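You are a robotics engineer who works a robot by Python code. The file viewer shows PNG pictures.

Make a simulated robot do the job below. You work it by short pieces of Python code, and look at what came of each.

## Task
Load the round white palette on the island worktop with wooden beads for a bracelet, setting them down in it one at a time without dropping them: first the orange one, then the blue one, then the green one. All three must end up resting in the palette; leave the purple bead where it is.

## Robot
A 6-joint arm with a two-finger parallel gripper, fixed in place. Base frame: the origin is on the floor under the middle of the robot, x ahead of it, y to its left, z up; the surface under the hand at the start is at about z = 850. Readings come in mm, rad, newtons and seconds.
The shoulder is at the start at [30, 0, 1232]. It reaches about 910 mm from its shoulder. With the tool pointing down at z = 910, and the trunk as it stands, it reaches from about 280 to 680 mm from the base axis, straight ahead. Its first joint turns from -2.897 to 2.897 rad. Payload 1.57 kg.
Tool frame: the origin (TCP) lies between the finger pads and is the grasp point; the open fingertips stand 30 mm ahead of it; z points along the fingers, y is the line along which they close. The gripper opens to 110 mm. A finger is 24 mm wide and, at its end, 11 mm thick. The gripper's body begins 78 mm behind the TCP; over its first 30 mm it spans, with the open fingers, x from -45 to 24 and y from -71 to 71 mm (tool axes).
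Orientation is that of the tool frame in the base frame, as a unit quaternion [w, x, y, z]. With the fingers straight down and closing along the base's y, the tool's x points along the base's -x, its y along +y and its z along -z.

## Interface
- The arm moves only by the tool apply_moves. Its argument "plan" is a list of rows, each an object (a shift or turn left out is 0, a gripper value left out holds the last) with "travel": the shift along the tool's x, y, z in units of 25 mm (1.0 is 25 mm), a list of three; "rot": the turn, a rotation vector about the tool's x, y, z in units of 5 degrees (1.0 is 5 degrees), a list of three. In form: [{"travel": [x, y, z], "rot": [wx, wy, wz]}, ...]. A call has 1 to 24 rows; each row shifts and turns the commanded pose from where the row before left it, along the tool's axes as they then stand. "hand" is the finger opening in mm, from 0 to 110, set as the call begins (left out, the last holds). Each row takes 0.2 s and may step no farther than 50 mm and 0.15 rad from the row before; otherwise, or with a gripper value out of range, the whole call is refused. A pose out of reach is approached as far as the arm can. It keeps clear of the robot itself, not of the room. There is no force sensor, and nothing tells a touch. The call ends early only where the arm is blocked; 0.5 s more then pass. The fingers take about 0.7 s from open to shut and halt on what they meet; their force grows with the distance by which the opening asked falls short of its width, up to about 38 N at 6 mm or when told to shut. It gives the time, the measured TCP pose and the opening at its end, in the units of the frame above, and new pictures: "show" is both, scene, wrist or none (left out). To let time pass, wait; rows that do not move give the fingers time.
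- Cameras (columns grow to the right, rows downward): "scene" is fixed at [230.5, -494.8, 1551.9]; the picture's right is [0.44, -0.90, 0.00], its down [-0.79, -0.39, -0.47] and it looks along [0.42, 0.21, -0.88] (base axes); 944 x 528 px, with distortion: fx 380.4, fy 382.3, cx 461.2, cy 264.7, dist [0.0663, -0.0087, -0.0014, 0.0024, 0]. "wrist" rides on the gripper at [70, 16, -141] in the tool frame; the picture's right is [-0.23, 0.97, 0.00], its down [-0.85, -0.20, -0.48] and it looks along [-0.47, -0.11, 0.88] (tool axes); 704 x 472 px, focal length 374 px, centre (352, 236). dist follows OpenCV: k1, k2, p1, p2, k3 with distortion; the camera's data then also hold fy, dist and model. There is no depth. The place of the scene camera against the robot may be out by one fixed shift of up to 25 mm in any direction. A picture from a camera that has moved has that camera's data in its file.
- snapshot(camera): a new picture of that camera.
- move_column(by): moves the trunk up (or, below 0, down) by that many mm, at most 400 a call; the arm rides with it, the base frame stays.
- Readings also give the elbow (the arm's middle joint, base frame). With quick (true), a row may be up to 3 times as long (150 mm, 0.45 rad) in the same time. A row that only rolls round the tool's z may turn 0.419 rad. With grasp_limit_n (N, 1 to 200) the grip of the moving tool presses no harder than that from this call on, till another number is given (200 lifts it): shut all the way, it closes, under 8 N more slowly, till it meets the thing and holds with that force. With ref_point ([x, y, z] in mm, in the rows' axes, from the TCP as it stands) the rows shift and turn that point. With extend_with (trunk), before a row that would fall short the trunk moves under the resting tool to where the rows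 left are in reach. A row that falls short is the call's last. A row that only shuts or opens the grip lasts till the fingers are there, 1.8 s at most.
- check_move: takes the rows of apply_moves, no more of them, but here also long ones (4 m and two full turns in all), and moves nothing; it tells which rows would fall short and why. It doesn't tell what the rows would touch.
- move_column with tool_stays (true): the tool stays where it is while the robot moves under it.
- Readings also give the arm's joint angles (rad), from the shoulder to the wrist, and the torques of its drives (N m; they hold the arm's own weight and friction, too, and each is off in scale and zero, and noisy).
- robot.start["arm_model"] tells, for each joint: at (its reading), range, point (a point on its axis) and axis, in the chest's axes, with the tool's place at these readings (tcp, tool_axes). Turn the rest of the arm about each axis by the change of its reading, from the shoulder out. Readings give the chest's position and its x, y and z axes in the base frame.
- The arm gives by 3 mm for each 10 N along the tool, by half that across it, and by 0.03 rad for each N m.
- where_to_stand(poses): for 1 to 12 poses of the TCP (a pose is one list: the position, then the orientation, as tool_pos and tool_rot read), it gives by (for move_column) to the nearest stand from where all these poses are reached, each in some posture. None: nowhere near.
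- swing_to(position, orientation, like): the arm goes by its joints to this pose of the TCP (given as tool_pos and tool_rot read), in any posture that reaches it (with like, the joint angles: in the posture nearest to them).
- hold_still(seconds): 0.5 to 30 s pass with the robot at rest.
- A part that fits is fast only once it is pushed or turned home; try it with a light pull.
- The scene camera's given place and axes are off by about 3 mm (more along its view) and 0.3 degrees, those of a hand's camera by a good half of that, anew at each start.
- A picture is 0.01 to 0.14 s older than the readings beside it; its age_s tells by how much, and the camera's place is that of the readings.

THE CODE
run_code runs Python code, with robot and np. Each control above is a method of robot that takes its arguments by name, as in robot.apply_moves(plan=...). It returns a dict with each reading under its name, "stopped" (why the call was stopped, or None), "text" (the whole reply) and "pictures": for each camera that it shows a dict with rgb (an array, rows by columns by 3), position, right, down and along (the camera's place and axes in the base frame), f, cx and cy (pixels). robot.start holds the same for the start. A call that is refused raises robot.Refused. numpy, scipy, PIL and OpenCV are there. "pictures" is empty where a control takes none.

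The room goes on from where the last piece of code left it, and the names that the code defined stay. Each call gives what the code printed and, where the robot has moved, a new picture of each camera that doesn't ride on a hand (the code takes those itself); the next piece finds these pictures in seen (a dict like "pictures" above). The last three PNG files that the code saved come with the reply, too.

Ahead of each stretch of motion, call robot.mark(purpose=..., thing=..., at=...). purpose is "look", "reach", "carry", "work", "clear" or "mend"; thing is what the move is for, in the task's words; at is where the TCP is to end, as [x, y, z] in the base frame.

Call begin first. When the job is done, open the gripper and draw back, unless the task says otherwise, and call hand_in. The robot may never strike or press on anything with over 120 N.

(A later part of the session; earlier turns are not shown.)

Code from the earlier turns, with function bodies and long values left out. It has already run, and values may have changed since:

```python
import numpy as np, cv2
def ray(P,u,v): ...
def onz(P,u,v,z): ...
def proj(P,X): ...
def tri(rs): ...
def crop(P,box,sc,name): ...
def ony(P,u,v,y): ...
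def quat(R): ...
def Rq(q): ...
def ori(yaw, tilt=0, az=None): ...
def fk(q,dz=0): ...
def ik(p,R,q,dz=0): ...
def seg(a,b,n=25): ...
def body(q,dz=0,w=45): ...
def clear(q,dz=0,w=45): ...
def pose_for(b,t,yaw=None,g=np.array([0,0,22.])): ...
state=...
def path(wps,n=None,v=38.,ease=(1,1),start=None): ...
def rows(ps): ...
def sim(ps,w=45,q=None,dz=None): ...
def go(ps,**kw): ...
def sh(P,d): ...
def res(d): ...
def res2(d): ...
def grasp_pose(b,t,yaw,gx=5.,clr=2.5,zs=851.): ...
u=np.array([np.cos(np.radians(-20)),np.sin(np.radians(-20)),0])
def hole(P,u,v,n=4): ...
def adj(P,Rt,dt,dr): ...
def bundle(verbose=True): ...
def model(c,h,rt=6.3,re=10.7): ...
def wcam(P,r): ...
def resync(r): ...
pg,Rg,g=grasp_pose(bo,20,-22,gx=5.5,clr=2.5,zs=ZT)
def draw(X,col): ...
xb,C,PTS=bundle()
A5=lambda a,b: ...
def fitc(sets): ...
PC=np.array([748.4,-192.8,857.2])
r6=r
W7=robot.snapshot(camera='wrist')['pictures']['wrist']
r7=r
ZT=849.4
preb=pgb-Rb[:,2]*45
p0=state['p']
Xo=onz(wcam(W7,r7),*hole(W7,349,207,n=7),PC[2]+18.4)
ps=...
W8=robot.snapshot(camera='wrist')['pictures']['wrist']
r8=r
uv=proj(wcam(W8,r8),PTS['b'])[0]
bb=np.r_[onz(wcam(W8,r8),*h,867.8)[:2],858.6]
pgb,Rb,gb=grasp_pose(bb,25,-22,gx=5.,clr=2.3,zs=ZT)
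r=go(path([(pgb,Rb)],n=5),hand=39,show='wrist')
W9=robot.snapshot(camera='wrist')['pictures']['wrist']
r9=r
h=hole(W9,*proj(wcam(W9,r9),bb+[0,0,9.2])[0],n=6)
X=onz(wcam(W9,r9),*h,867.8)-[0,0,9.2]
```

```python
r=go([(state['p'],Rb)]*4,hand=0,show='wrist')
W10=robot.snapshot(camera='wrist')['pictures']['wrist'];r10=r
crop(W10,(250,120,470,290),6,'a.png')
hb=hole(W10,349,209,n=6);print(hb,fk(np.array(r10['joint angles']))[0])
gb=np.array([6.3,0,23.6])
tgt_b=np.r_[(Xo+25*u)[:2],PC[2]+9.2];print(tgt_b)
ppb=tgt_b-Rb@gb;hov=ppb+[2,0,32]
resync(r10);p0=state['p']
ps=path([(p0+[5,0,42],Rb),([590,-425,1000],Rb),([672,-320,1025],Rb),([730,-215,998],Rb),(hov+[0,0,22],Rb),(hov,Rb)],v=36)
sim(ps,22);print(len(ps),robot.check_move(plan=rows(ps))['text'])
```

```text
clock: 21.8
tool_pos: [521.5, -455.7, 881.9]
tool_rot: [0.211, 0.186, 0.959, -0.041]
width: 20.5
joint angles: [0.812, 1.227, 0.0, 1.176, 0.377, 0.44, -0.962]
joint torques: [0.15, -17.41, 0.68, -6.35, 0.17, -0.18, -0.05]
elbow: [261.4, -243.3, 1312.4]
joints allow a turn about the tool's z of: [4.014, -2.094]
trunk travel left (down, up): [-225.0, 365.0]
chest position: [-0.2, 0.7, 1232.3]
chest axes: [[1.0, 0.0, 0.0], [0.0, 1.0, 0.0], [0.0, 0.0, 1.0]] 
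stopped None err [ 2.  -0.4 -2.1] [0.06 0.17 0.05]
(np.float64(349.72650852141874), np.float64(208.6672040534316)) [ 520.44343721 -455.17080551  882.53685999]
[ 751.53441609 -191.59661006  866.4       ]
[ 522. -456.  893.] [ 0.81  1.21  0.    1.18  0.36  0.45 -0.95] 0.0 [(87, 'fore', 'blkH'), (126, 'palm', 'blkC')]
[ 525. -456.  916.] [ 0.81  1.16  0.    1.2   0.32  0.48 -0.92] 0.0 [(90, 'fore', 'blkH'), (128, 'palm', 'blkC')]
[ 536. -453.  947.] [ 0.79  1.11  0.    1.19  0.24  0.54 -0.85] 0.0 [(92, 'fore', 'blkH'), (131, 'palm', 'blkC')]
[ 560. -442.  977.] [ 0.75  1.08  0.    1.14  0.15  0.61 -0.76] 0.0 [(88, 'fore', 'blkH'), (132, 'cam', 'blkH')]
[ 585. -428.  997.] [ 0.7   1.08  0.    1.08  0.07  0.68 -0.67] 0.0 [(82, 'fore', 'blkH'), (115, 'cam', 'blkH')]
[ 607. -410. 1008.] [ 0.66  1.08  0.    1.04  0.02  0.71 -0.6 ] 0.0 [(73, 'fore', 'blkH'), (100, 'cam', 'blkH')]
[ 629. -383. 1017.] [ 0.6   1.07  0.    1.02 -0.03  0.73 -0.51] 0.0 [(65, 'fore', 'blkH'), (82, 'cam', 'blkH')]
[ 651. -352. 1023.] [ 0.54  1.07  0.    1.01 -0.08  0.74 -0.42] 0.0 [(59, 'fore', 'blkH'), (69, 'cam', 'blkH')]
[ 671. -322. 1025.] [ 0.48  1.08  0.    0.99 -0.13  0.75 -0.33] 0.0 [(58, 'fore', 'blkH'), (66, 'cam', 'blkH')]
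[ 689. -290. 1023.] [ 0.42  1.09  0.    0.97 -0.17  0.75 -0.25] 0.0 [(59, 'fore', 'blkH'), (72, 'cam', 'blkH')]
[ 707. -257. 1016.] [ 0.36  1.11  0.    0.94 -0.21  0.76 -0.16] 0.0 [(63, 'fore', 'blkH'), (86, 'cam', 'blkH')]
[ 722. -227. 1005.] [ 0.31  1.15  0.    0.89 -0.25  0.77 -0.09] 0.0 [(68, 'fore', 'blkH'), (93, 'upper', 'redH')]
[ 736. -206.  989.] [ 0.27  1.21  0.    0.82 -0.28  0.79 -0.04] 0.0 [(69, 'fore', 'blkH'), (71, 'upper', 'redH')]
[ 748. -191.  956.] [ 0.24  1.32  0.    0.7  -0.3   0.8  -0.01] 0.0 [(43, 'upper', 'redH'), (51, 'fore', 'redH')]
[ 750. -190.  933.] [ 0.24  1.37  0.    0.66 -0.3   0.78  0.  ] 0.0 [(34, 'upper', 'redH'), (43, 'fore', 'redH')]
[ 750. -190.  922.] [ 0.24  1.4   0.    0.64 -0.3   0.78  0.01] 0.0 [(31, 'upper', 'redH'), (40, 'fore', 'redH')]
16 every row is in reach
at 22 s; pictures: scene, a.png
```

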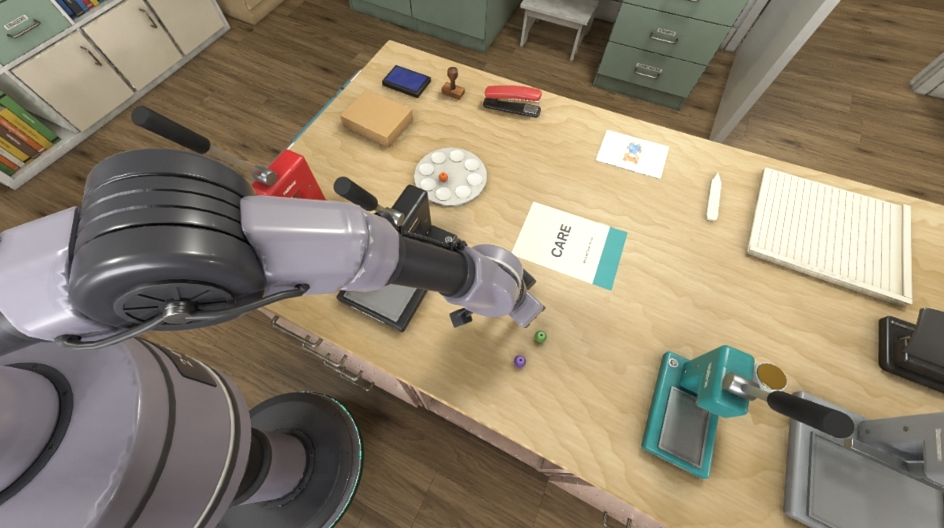

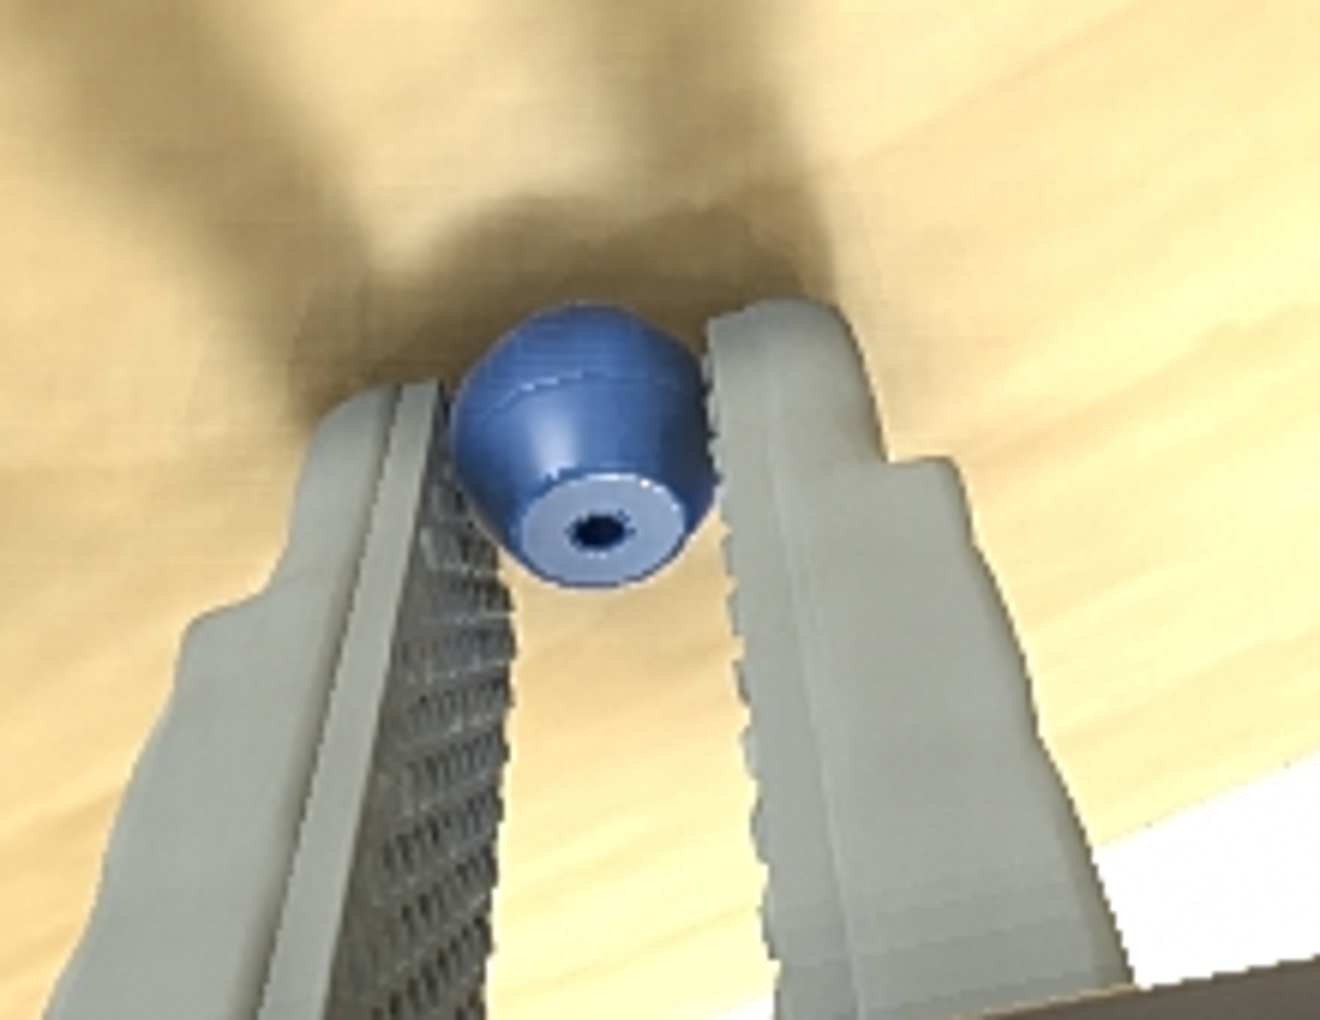

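```python
robot.mark(purpose='carry',thing='blue bead',at=ppb.round().tolist())
r=go(ps,show='both')
W11=robot.snapshot(camera='wrist')['pictures']['wrist'];r11=r
crop(W11,(190,10,520,290),4,'a.png')
print(hole(W11,349,209,n=6),fk(np.array(r['joint angles']))[0])
c=wcam(W11,r11);h=hole(W11,*proj(c,Xo)[0],n=6);print(h,onz(c,*h,Xo[2]))
```

```text
clock: 25.4
tool_pos: [749.6, -190.6, 922.5]
tool_rot: [0.212, 0.186, 0.958, -0.041]
width: 20.5
joint angles: [0.239, 1.395, 0.0, 0.654, -0.3, 0.775, 0.009]
joint torques: [0.07, -19.13, 0.64, -7.51, -0.01, -0.64, -0.01]
elbow: [363.0, -81.7, 1257.9]
joints allow a turn about the tool's z of: [2.967, -2.967]
trunk travel left (down, up): [-225.0, 365.0]
chest position: [-0.1, 0.7, 1232.3]
chest axes: [[1.0, 0.0, -0.0001], [0.0, 1.0, 0.0], [0.0001, 0.0, 1.0]] 
stopped None err [ 0.  -0.6  0. ] [0.03 0.04 0.03]
(np.float64(349.7328325648272), np.float64(208.7298577024146)) [ 748.15589879 -189.28381505  921.41148268]
(np.float64(325.4829942301852), np.float64(119.46219252960826)) [ 728.86702758 -183.89657696  875.6       ]
at 25 s; pictures: scene, a.png
```

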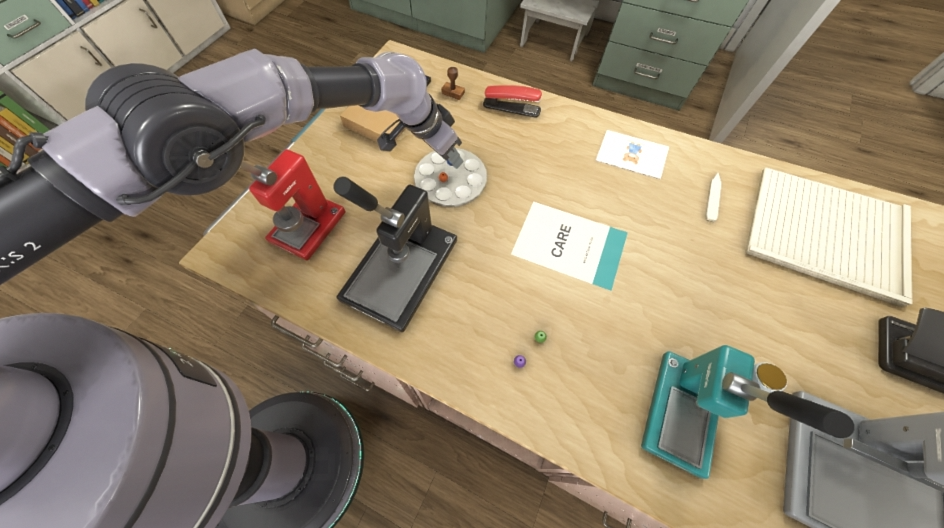

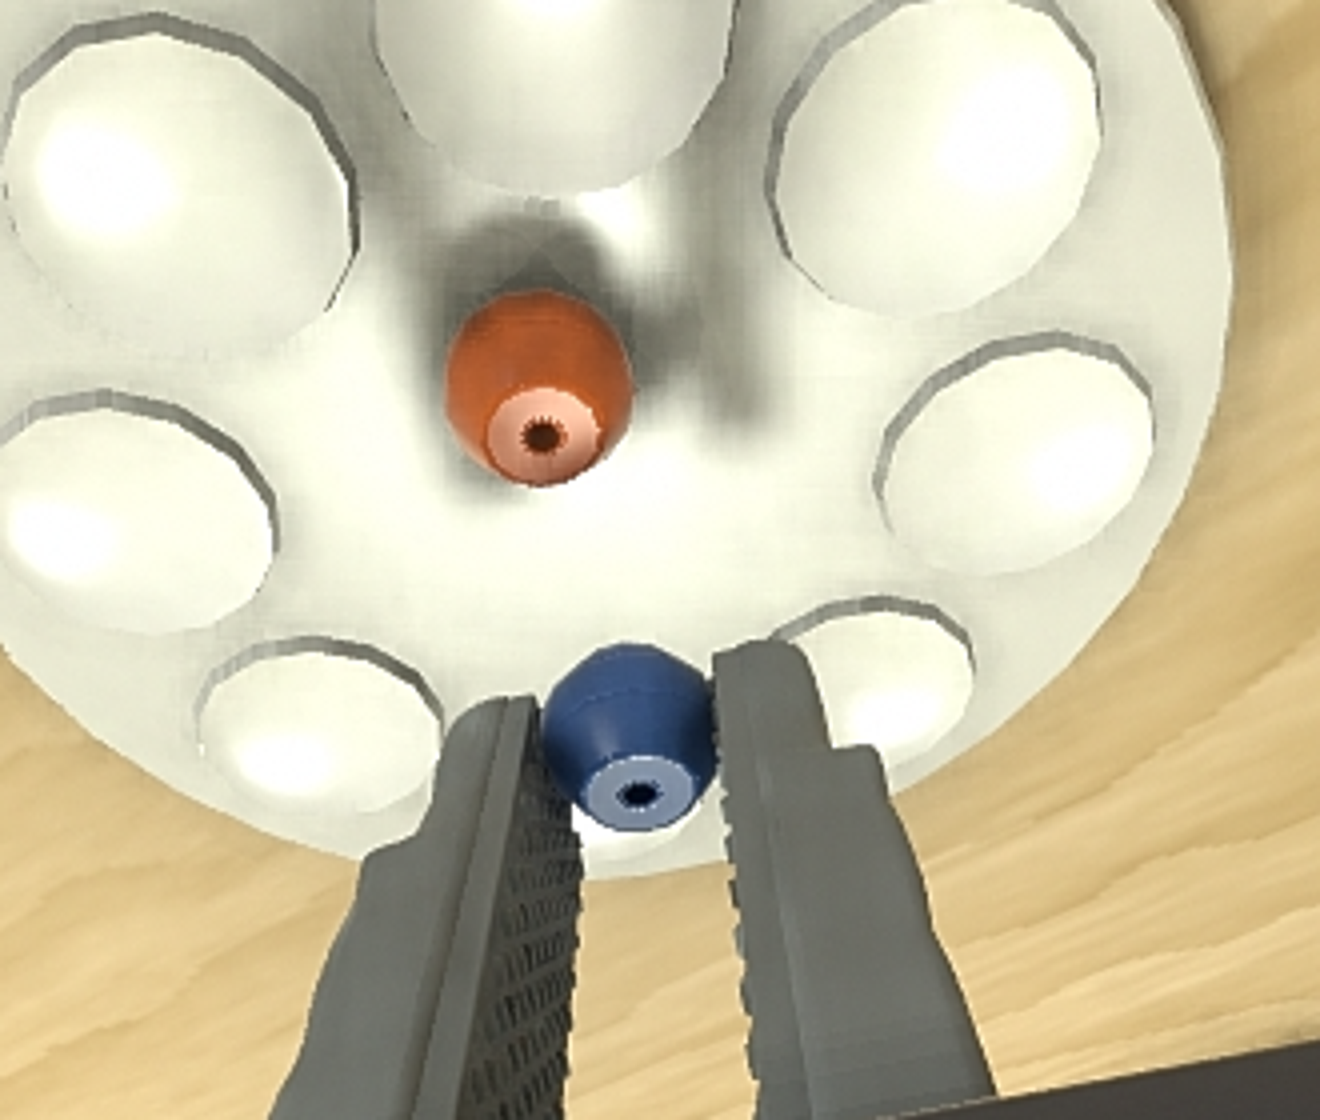

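```python
resync(r11);p0=state['p'].copy()
ppb=np.array([748.8,-190.7,890.2]);d=ppb-p0
robot.mark(purpose='carry',thing='blue bead',at=ppb.round().tolist())
r=go([(p0+d*f,Rb) for f in (.25,.55,.8,.93,1)],show='wrist')
W12=robot.snapshot(camera='wrist')['pictures']['wrist'];r12=r
crop(W12,(220,90,480,300),5,'a.png');print(hole(W12,349,209,n=6),fk(np.array(r['joint angles']))[0])
c=wcam(W12,r12);h=hole(W12,*proj(c,Xo)[0],n=6);print(h,onz(c,*h,Xo[2]),onz(c,*hole(W12,349,209,n=6),Xo[2]))
```

```text
clock: 26.5
tool_pos: [747.6, -191.3, 890.6]
tool_rot: [0.212, 0.186, 0.958, -0.041]
width: 20.5
joint angles: [0.241, 1.473, 0.0, 0.588, -0.297, 0.757, 0.014]
joint torques: [0.3, -16.58, 0.58, -5.94, 0.13, 0.01, -0.03]
elbow: [365.3, -80.2, 1229.6]
joints allow a turn about the tool's z of: [2.967, -2.967]
trunk travel left (down, up): [-225.0, 365.0]
chest position: [-0.5, 0.8, 1232.3]
chest axes: [[1.0, 0.0, 0.0003], [0.0, 1.0, -0.0001], [-0.0003, 0.0001, 1.0]] 
stopped None err [-1.2 -0.6  0.4] [0.03 0.04 0.03]
(np.float64(349.7201014737859), np.float64(208.75151002657645)) [ 747.95365364 -190.77326318  891.27880141]
(np.float64(332.8088), np.float64(167.50032)) [ 728.39443039 -183.647076    875.6       ] [ 753.56283732 -192.55993817  875.6       ]
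at 27 s; pictures: scene, a.png
```

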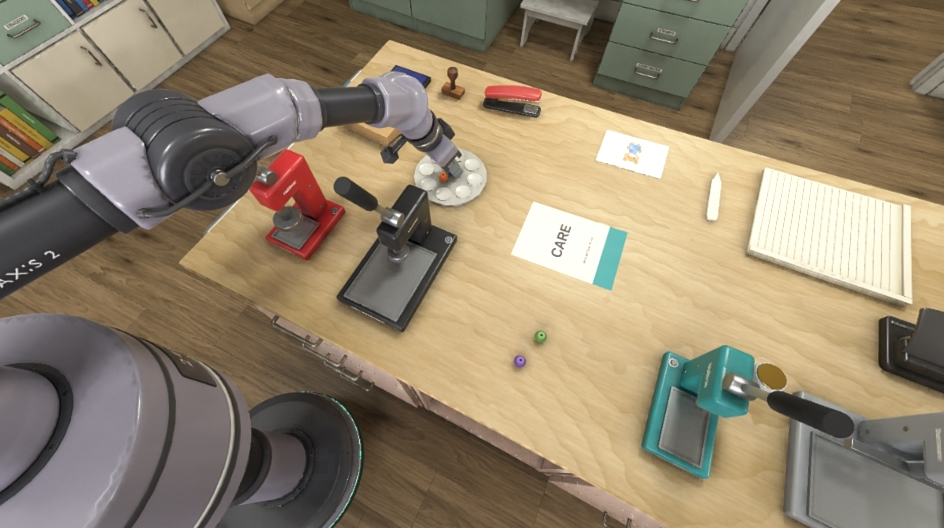

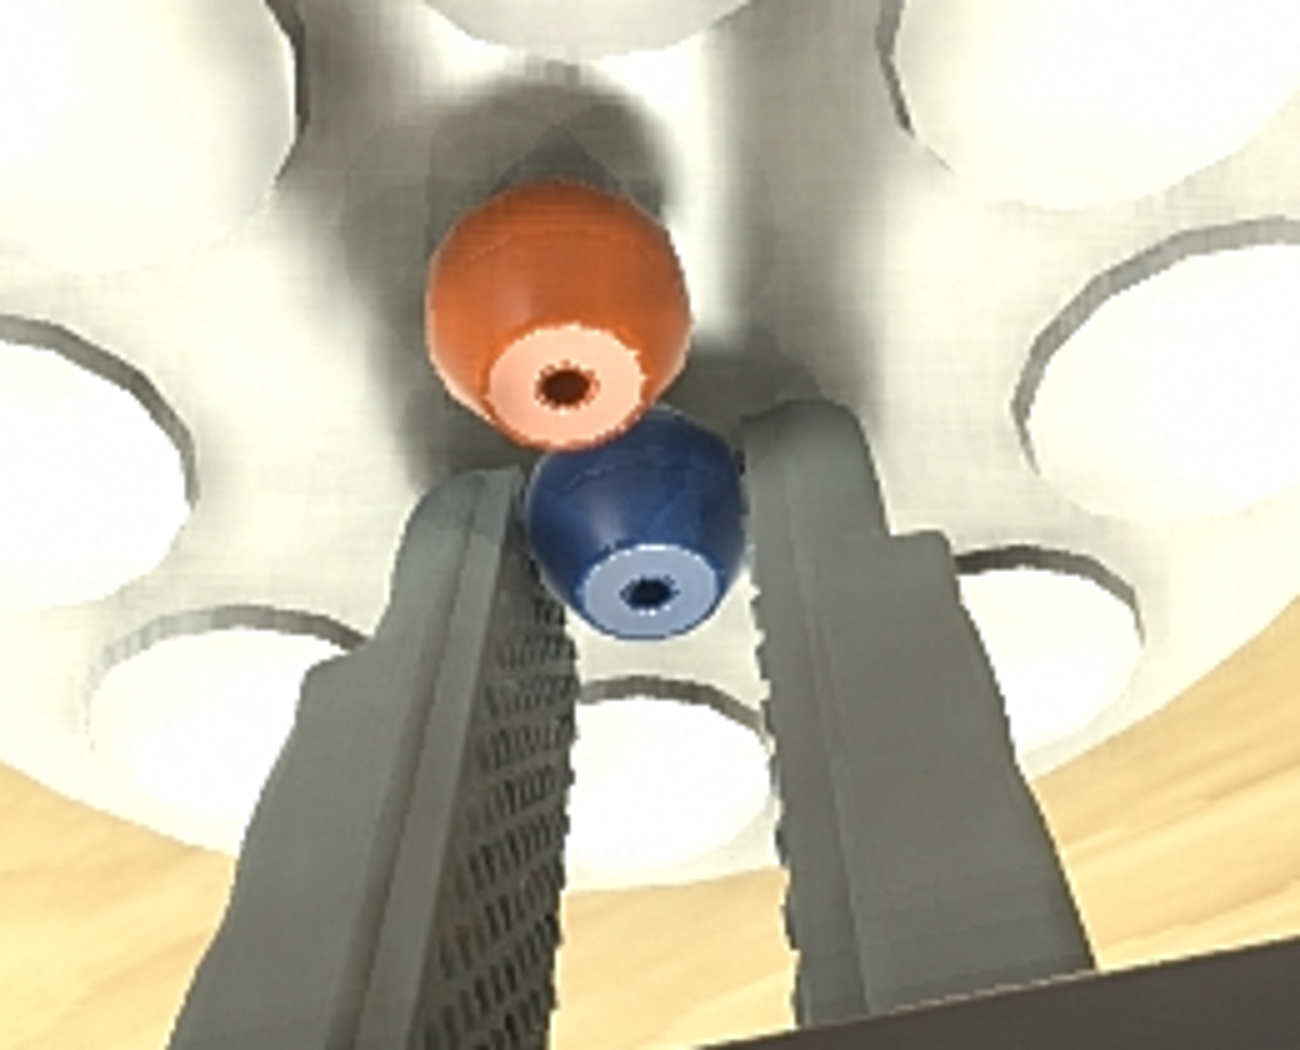

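```python
robot.mark(purpose='clear',thing='blue bead',at=np.round(r12['tool_pos']).tolist())
r=go([(state['p'],Rb)]*3,hand=31,show='wrist')
W13=robot.snapshot(camera='wrist')['pictures']['wrist'];r13=r
crop(W13,(220,90,480,300),5,'a.png');h=hole(W13,349,209,n=6);print(h)
c=wcam(W13,r13);Xb=onz(c,*h,Xo[2]);print(Xb,onz(c,*hole(W13,*proj(c,Xo)[0],n=6),Xo[2]))
c8=wcam(W8,r8);hg=hole(W8,215,174,n=5);print(onz(c8,*hg,867.8),PTS['g'])
bg=np.r_[onz(c8,*hg,867.8)[:2],858.6]
pgg,Rn,gg=grasp_pose(bg,32,-22,gx=5.,clr=3.,zs=ZT);print(pgg,gg)
tgt_g=np.r_[(Xb+24.5*u)[:2],PC[2]+9.2];ppg=tgt_g-Rn@gg;print(tgt_g,np.linalg.norm((tgt_g-PC)[:2]))
sim([(ppg,Rn),(pgg,Rn)],22)
preg=pgg-Rn[:,2]*45
resync(r13);p0=state['p']
ps=path([(p0+[-2,0,45],Rb),([728,-225,1000],ori(-22,26)),([665,-340,1022],ori(-22,28)),([550,-450,1000],ori(-22,31)),(preg+[10,5,30],Rn),(preg,Rn)],v=38)
sim(ps,31);print(len(ps),robot.check_move(plan=rows(ps))['text'])
```

```text
clock: 27.7
tool_pos: [747.5, -191.4, 890.1]
tool_rot: [0.212, 0.187, 0.958, -0.042]
width: 31.2
joint angles: [0.241, 1.471, 0.0, 0.593, -0.295, 0.752, 0.016]
joint torques: [0.28, -17.92, 0.57, -6.78, 0.03, -0.19, -0.05]
elbow: [365.3, -80.2, 1229.6]
joints allow a turn about the tool's z of: [2.967, -2.967]
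trunk travel left (down, up): [-225.0, 365.0]
chest position: [-0.3, 0.7, 1232.3]
chest axes: [[1.0, 0.0, 0.0001], [0.0, 1.0, 0.0], [-0.0001, 0.0, 1.0]] 
stopped None err [-1.3 -0.7 -0.1] [-0.05  0.05 -0.11]
(np.float64(351.20998574219783), np.float64(209.56088609600255))
[ 755.14323775 -191.58159767  875.6       ] [ 729.51368295 -182.72363579  875.6       ]
[ 479.36509125 -516.66900861  867.8       ] [ 479.19564472 -516.91839706  867.82828899]
[ 469.99955187 -512.88508508  884.20047406] [ 5.          0.         27.06317936]
[ 778.16570696 -199.96109118  866.4       ] 30.615005103594253
[ 769. -196.  892.] [ 0.24  1.48  0.    0.61 -0.31  0.58  0.12] 0.0 [(24, 'upper', 'redH'), (34, 'fore', 'redH')]
[ 470. -513.  884.] [ 0.97  1.23  0.    1.22  0.87  0.42 -1.56] 0.0 [(151, 'fore', 'blkH'), (169, 'palm', 'teal')]
[ 747. -191.  902.] [ 0.24  1.44  0.    0.62 -0.29  0.75  0.01] 0.0 [(28, 'upper', 'redH'), (38, 'fore', 'redH')]
[ 746. -191.  926.] [ 0.24  1.37  0.    0.69 -0.29  0.75  0.01] 0.0 [(35, 'upper', 'redH'), (44, 'fore', 'redH')]
[ 741. -198.  964.] [ 0.26  1.27  0.    0.78 -0.29  0.76 -0.01] 0.0 [(56, 'upper', 'redH'), (61, 'fore', 'blkH')]
[ 731. -220.  996.] [ 0.29  1.18  0.    0.87 -0.26  0.75 -0.06] 0.0 [(67, 'fore', 'blkH'), (83, 'upper', 'redH')]
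[ 718. -245. 1008.] [ 0.34  1.14  0.    0.93 -0.22  0.72 -0.11] 0.0 [(62, 'fore', 'blkH'), (90, 'cam', 'blkC')]
[ 701. -279. 1016.] [ 0.4   1.1   0.    0.98 -0.17  0.69 -0.2 ] 0.0 [(55, 'fore', 'blkH'), (75, 'cam', 'blkH')]
[ 681. -315. 1021.] [ 0.46  1.08  0.    1.02 -0.1   0.66 -0.3 ] 0.0 [(52, 'fore', 'blkH'), (64, 'cam', 'blkH')]
[ 660. -346. 1022.] [ 0.53  1.06  0.    1.06 -0.03  0.63 -0.4 ] 0.0 [(54, 'fore', 'blkH'), (63, 'cam', 'blkH')]
[ 636. -375. 1020.] [ 0.59  1.03  0.    1.12  0.06  0.58 -0.51] 0.0 [(59, 'fore', 'blkH'), (71, 'cam', 'blkH')]
[ 609. -402. 1015.] [ 0.65  1.02  0.    1.18  0.16  0.53 -0.64] 0.0 [(70, 'fore', 'blkH'), (88, 'cam', 'blkH')]
[ 580. -427. 1008.] [ 0.72  1.    0.    1.24  0.29  0.5  -0.8 ] 0.0 [(85, 'fore', 'blkH'), (112, 'cam', 'blkH')]
[ 551. -449. 1000.] [ 0.78  1.    0.    1.28  0.41  0.47 -0.96] 0.0 [(103, 'fore', 'blkH'), (133, 'wrist', 'blkH')]
[ 519. -468.  990.] [ 0.85  0.99  0.    1.34  0.55  0.45 -1.14] 0.0 [(124, 'fore', 'blkH'), (149, 'palm', 'blkH')]
[ 485. -486.  975.] [ 0.92  1.    0.    1.38  0.7   0.44 -1.35] 0.0 [(146, 'fore', 'blkH'), (168, 'palm', 'blkH')]
[ 460. -498.  955.] [ 0.97  1.03  0.    1.4   0.82  0.43 -1.52] 0.0 [(162, 'fore', 'blkH'), (180, 'palm', 'blkC')]
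[ 451. -503.  934.] [ 0.99  1.07  0.    1.39  0.89  0.42 -1.6 ] 0.0 [(166, 'fore', 'blkH'), (179, 'palm', 'teal')]
[ 448. -504.  922.] [ 0.99  1.1   0.    1.38  0.93  0.41 -1.65] 0.0 [(166, 'fore', 'blkH'), (180, 'palm', 'teal')]
17 every row is in reach
at 28 s; pictures: scene, a.png
```

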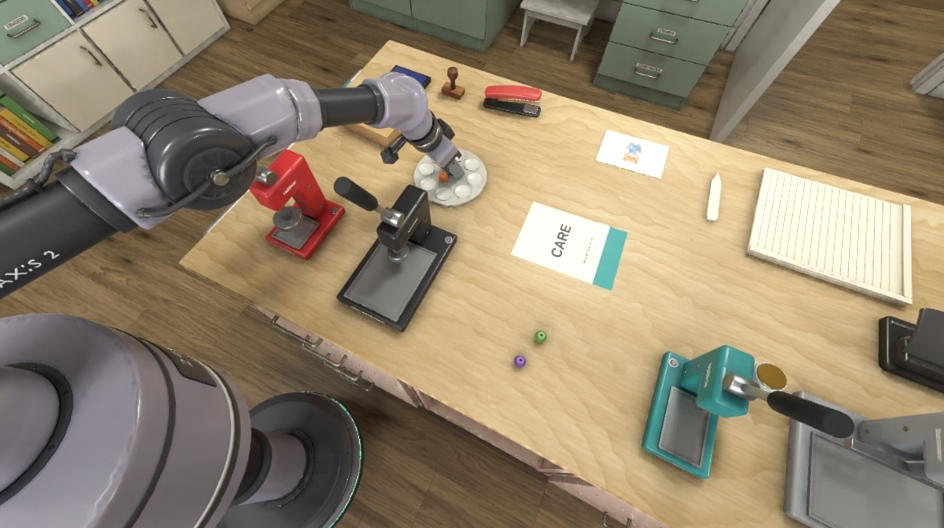

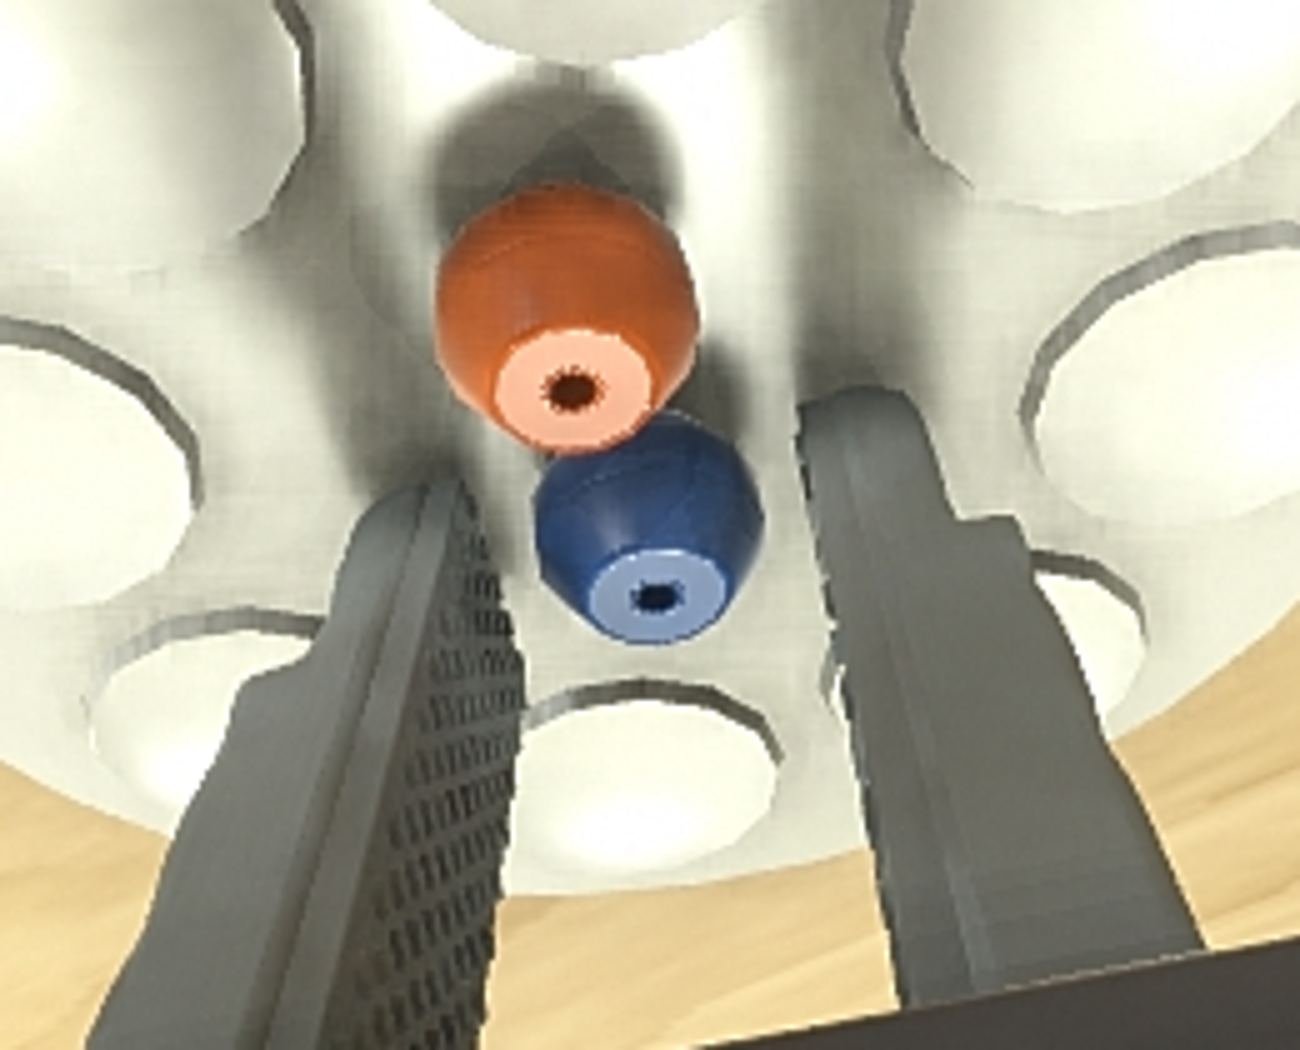

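```python
pgg,Rn,gg=grasp_pose(bg,31,-22,gx=6.,clr=2.6,zs=ZT);print(pgg,gg)
preg=pgg-Rn[:,2]*45
ps=path([(p0+[-1,0,45],Rb),([728,-225,1000],ori(-22,26)),([665,-340,1022],ori(-22,28)),([550,-450,1000],ori(-22,30)),(preg+[12,6,30],Rn),(preg,Rn)],v=38)
robot.mark(purpose='reach',thing='green bead',at=pgg.round().tolist())
r=go(ps,show='both')
W14=robot.snapshot(camera='wrist')['pictures']['wrist'];r14=r
crop(W14,(0,0,704,472),2,'a.png')
c=wcam(W14,r14);uv=proj(c,bg+[0,0,9.2])[0];h=hole(W14,*uv,n=5);print(uv,h,onz(c,*h,867.8),fk(np.array(r['joint angles']))[0])
```

```text
[ 471.76287446 -513.59751365  883.89547592] [ 6.          0.         25.90538329]
clock: 31.7
tool_pos: [450.6, -502.1, 923.3]
tool_rot: [0.261, 0.182, 0.947, -0.051]
width: 31.2
joint angles: [0.981, 1.094, 0.0, 1.37, 0.84, 0.421, -1.552]
joint torques: [0.0, -16.22, 0.66, -6.09, 0.32, 0.09, -0.01]
elbow: [208.1, -267.3, 1358.9]
joints allow a turn about the tool's z of: [4.538, -1.396]
trunk travel left (down, up): [-225.0, 365.0]
chest position: [-0.3, 0.7, 1232.3]
chest axes: [[1.0, 0.0, 0.0001], [0.0, 1.0, 0.0], [-0.0001, 0.0, 1.0]] 
stopped None err [0.3 2.8 0.8] [-0.02  0.19  0.22]
[345.97349333 176.27460659] (np.float64(345.8419973914664), np.float64(175.0486305198435)) [ 478.43830571 -516.14506689  867.8       ] [ 450.36695807 -501.58317851  923.88199307]
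at 32 s; pictures: scene, a.png
```

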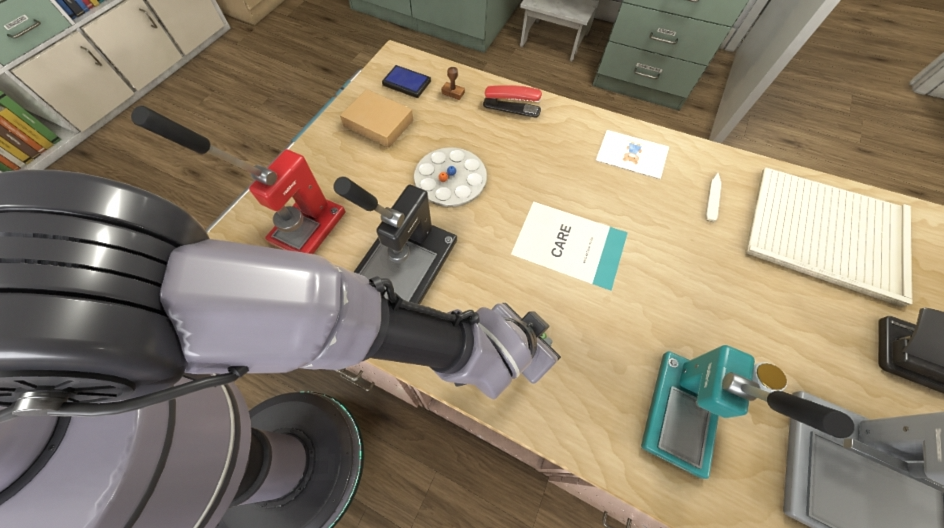

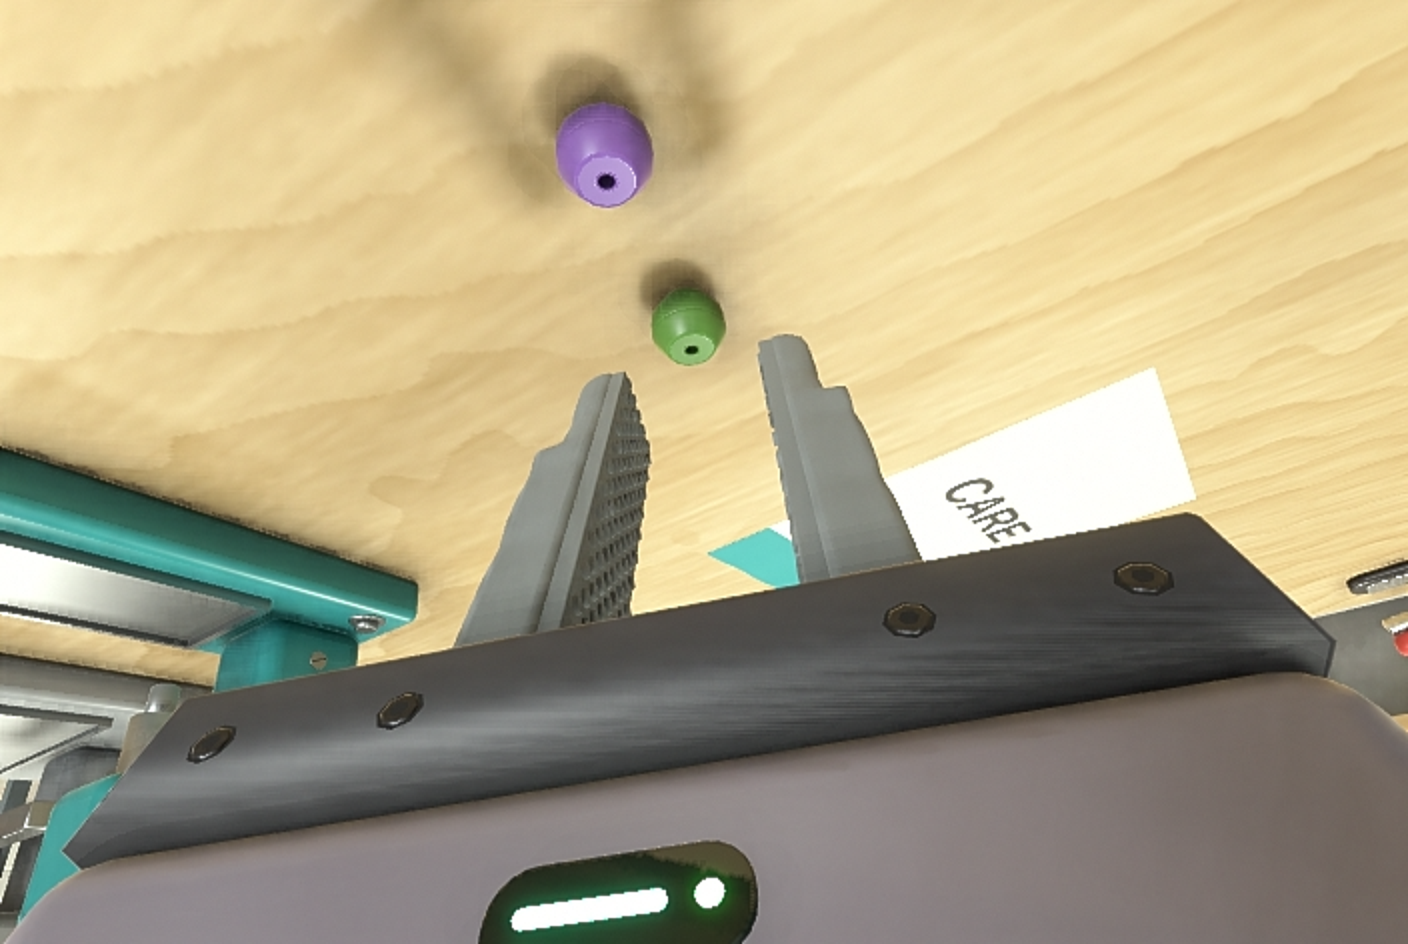

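```python
bg=np.array([479.0,-516.5,858.6])
pgg,Rn,gg=grasp_pose(bg,31,-22,gx=6.,clr=2.6,zs=ZT)
resync(r14)
robot.mark(purpose='reach',thing='green bead',at=pgg.round().tolist())
r=go(path([(pgg,Rn)],n=5),hand=39,show='wrist')
W15=robot.snapshot(camera='wrist')['pictures']['wrist'];r15=r
crop(W15,(250,120,470,290),6,'a.png')
c=wcam(W15,r15);h=hole(W15,*proj(c,bg+[0,0,9.2])[0],n=6);print(h,fk(np.array(r['joint angles']))[0])
X=onz(c,*h,867.8)-[0,0,9.2];print(X,(X-r15['tool_pos'])@Rq(r15['tool_rot']),(bg-r15['tool_pos'])@Rq(r15['tool_rot']))
```

```text
clock: 33.1
tool_pos: [473.0, -516.6, 884.5]
tool_rot: [0.26, 0.185, 0.946, -0.052]
width: 39.3
joint angles: [0.96, 1.239, 0.0, 1.189, 0.749, 0.431, -1.438]
joint torques: [0.23, -17.9, 0.52, -5.89, 0.27, -0.05, -0.06]
elbow: [222.1, -275.3, 1309.0]
joints allow a turn about the tool's z of: [4.363, -1.571]
trunk travel left (down, up): [-225.0, 365.0]
chest position: [-0.1, 0.5, 1232.3]
chest axes: [[1.0, 0.0, -0.0001], [0.0, 1.0, 0.0001], [0.0001, -0.0001, 1.0]] 
stopped None err [ 1.6 -3.2  0.6] [-0.03  0.27 -0.16]
(np.float64(352.3221049363552), np.float64(205.09818379385283)) [ 471.96145777 -514.21874791  884.05248515]
[ 479.37666055 -516.35962489  858.6       ] [ 8.24674271  2.68492744 25.22522506] [ 8.50129022  2.41282342 25.0744162 ]
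at 33 s; pictures: scene, a.png
```

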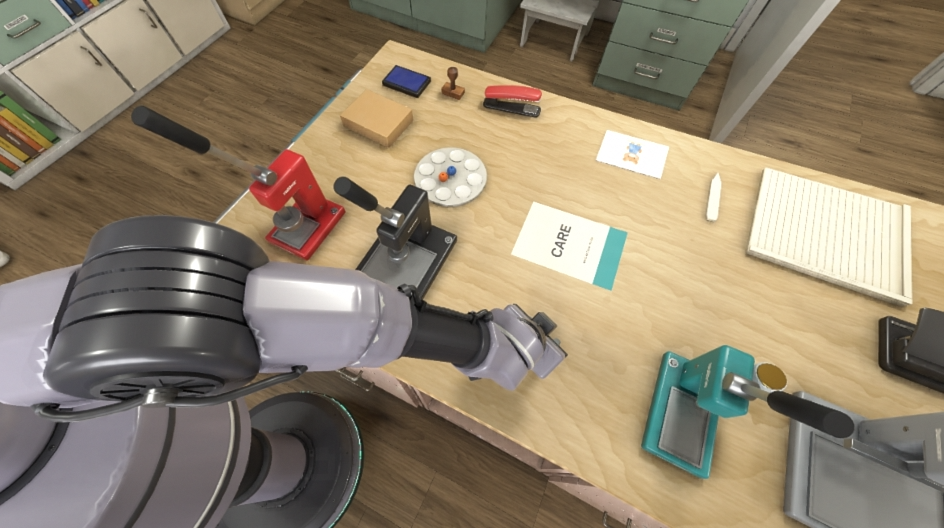

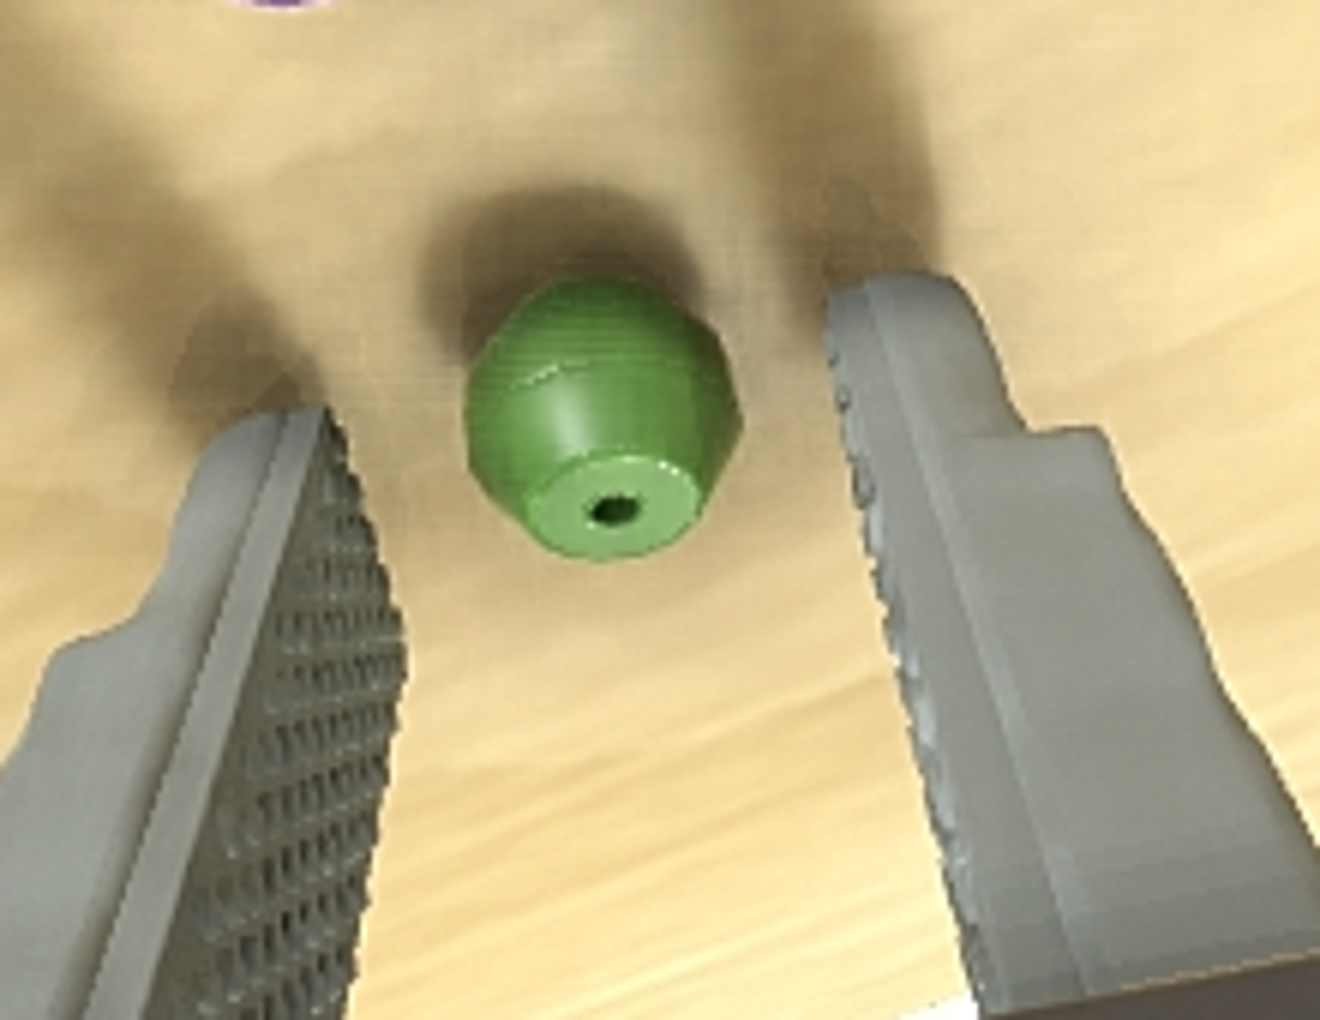

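```python
resync(r15)
pc=state['p']+Rn@np.array([2.8,3.0,-0.3])
r=go([(pc,Rn)],show='wrist')
W15=robot.snapshot(camera='wrist')['pictures']['wrist'];r15=r
c=wcam(W15,r15);h=hole(W15,*proj(c,bg+[0,0,9.2])[0],n=6);print(h,fk(np.array(r['joint angles']))[0])
X=onz(c,*h,867.8)-[0,0,9.2];gt=(X-r15['tool_pos'])@Rq(r15['tool_rot']);print(X,gt,(bg-r15['tool_pos'])@Rq(r15['tool_rot']))
if gt[0]<7.6 and abs(gt[1])<2.5 and gt[2]<26.3:
    r=go([(state['p'],Rn)]*4,hand=0,show='wrist')
    W16=robot.snapshot(camera='wrist')['pictures']['wrist'];r16=r
    crop(W16,(250,120,470,290),6,'a.png');hg=hole(W16,350,209,n=6);print(hg)
else: crop(W15,(250,120,470,290),6,'a.png')
```

```text
clock: 33.7
tool_pos: [470.0, -511.2, 882.8]
tool_rot: [0.26, 0.186, 0.946, -0.052]
width: 39.3
joint angles: [0.958, 1.23, 0.0, 1.216, 0.794, 0.415, -1.477]
joint torques: [0.26, -17.64, 0.72, -6.15, 0.32, 0.0, -0.08]
elbow: [221.4, -276.9, 1309.7]
joints allow a turn about the tool's z of: [4.538, -1.396]
trunk travel left (down, up): [-225.0, 365.0]
chest position: [-0.2, 0.6, 1232.3]
chest axes: [[1.0, 0.0, 0.0], [0.0, 1.0, 0.0001], [0.0, -0.0001, 1.0]] 
stopped None err [-1.8  1.7 -0.5] [ 0.    0.26 -0.27]
(np.float64(347.6063533776472), np.float64(212.55843252434687)) [ 470.56727885 -510.1333158   883.14674372]
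[ 479.1022029  -517.11741052  858.6       ] [ 3.21066793 -1.98568146 26.25365737] [ 3.49259384 -1.45307537 26.08486842]
clock: 36.0
tool_pos: [470.1, -511.1, 882.7]
tool_rot: [0.26, 0.186, 0.946, -0.052]
width: 20.7
joint angles: [0.96, 1.232, 0.0, 1.215, 0.794, 0.417, -1.478]
joint torques: [0.36, -17.23, 0.46, -6.17, 0.3, 0.08, -0.05]
elbow: [221.4, -276.9, 1309.7]
joints allow a turn about the tool's z of: [4.538, -1.396]
trunk travel left (down, up): [-225.0, 365.0]
chest position: [-0.2, 0.7, 1232.3]
chest axes: [[1.0, 0.0, 0.0], [0.0, 1.0, 0.0], [0.0, 0.0, 1.0]] 
stopped None err [-1.7  1.8 -0.6] [ 0.    0.26 -0.27]
(np.float64(351.5286614173228), np.float64(212.26275590551177))
at 36 s; pictures: scene, a.png
```

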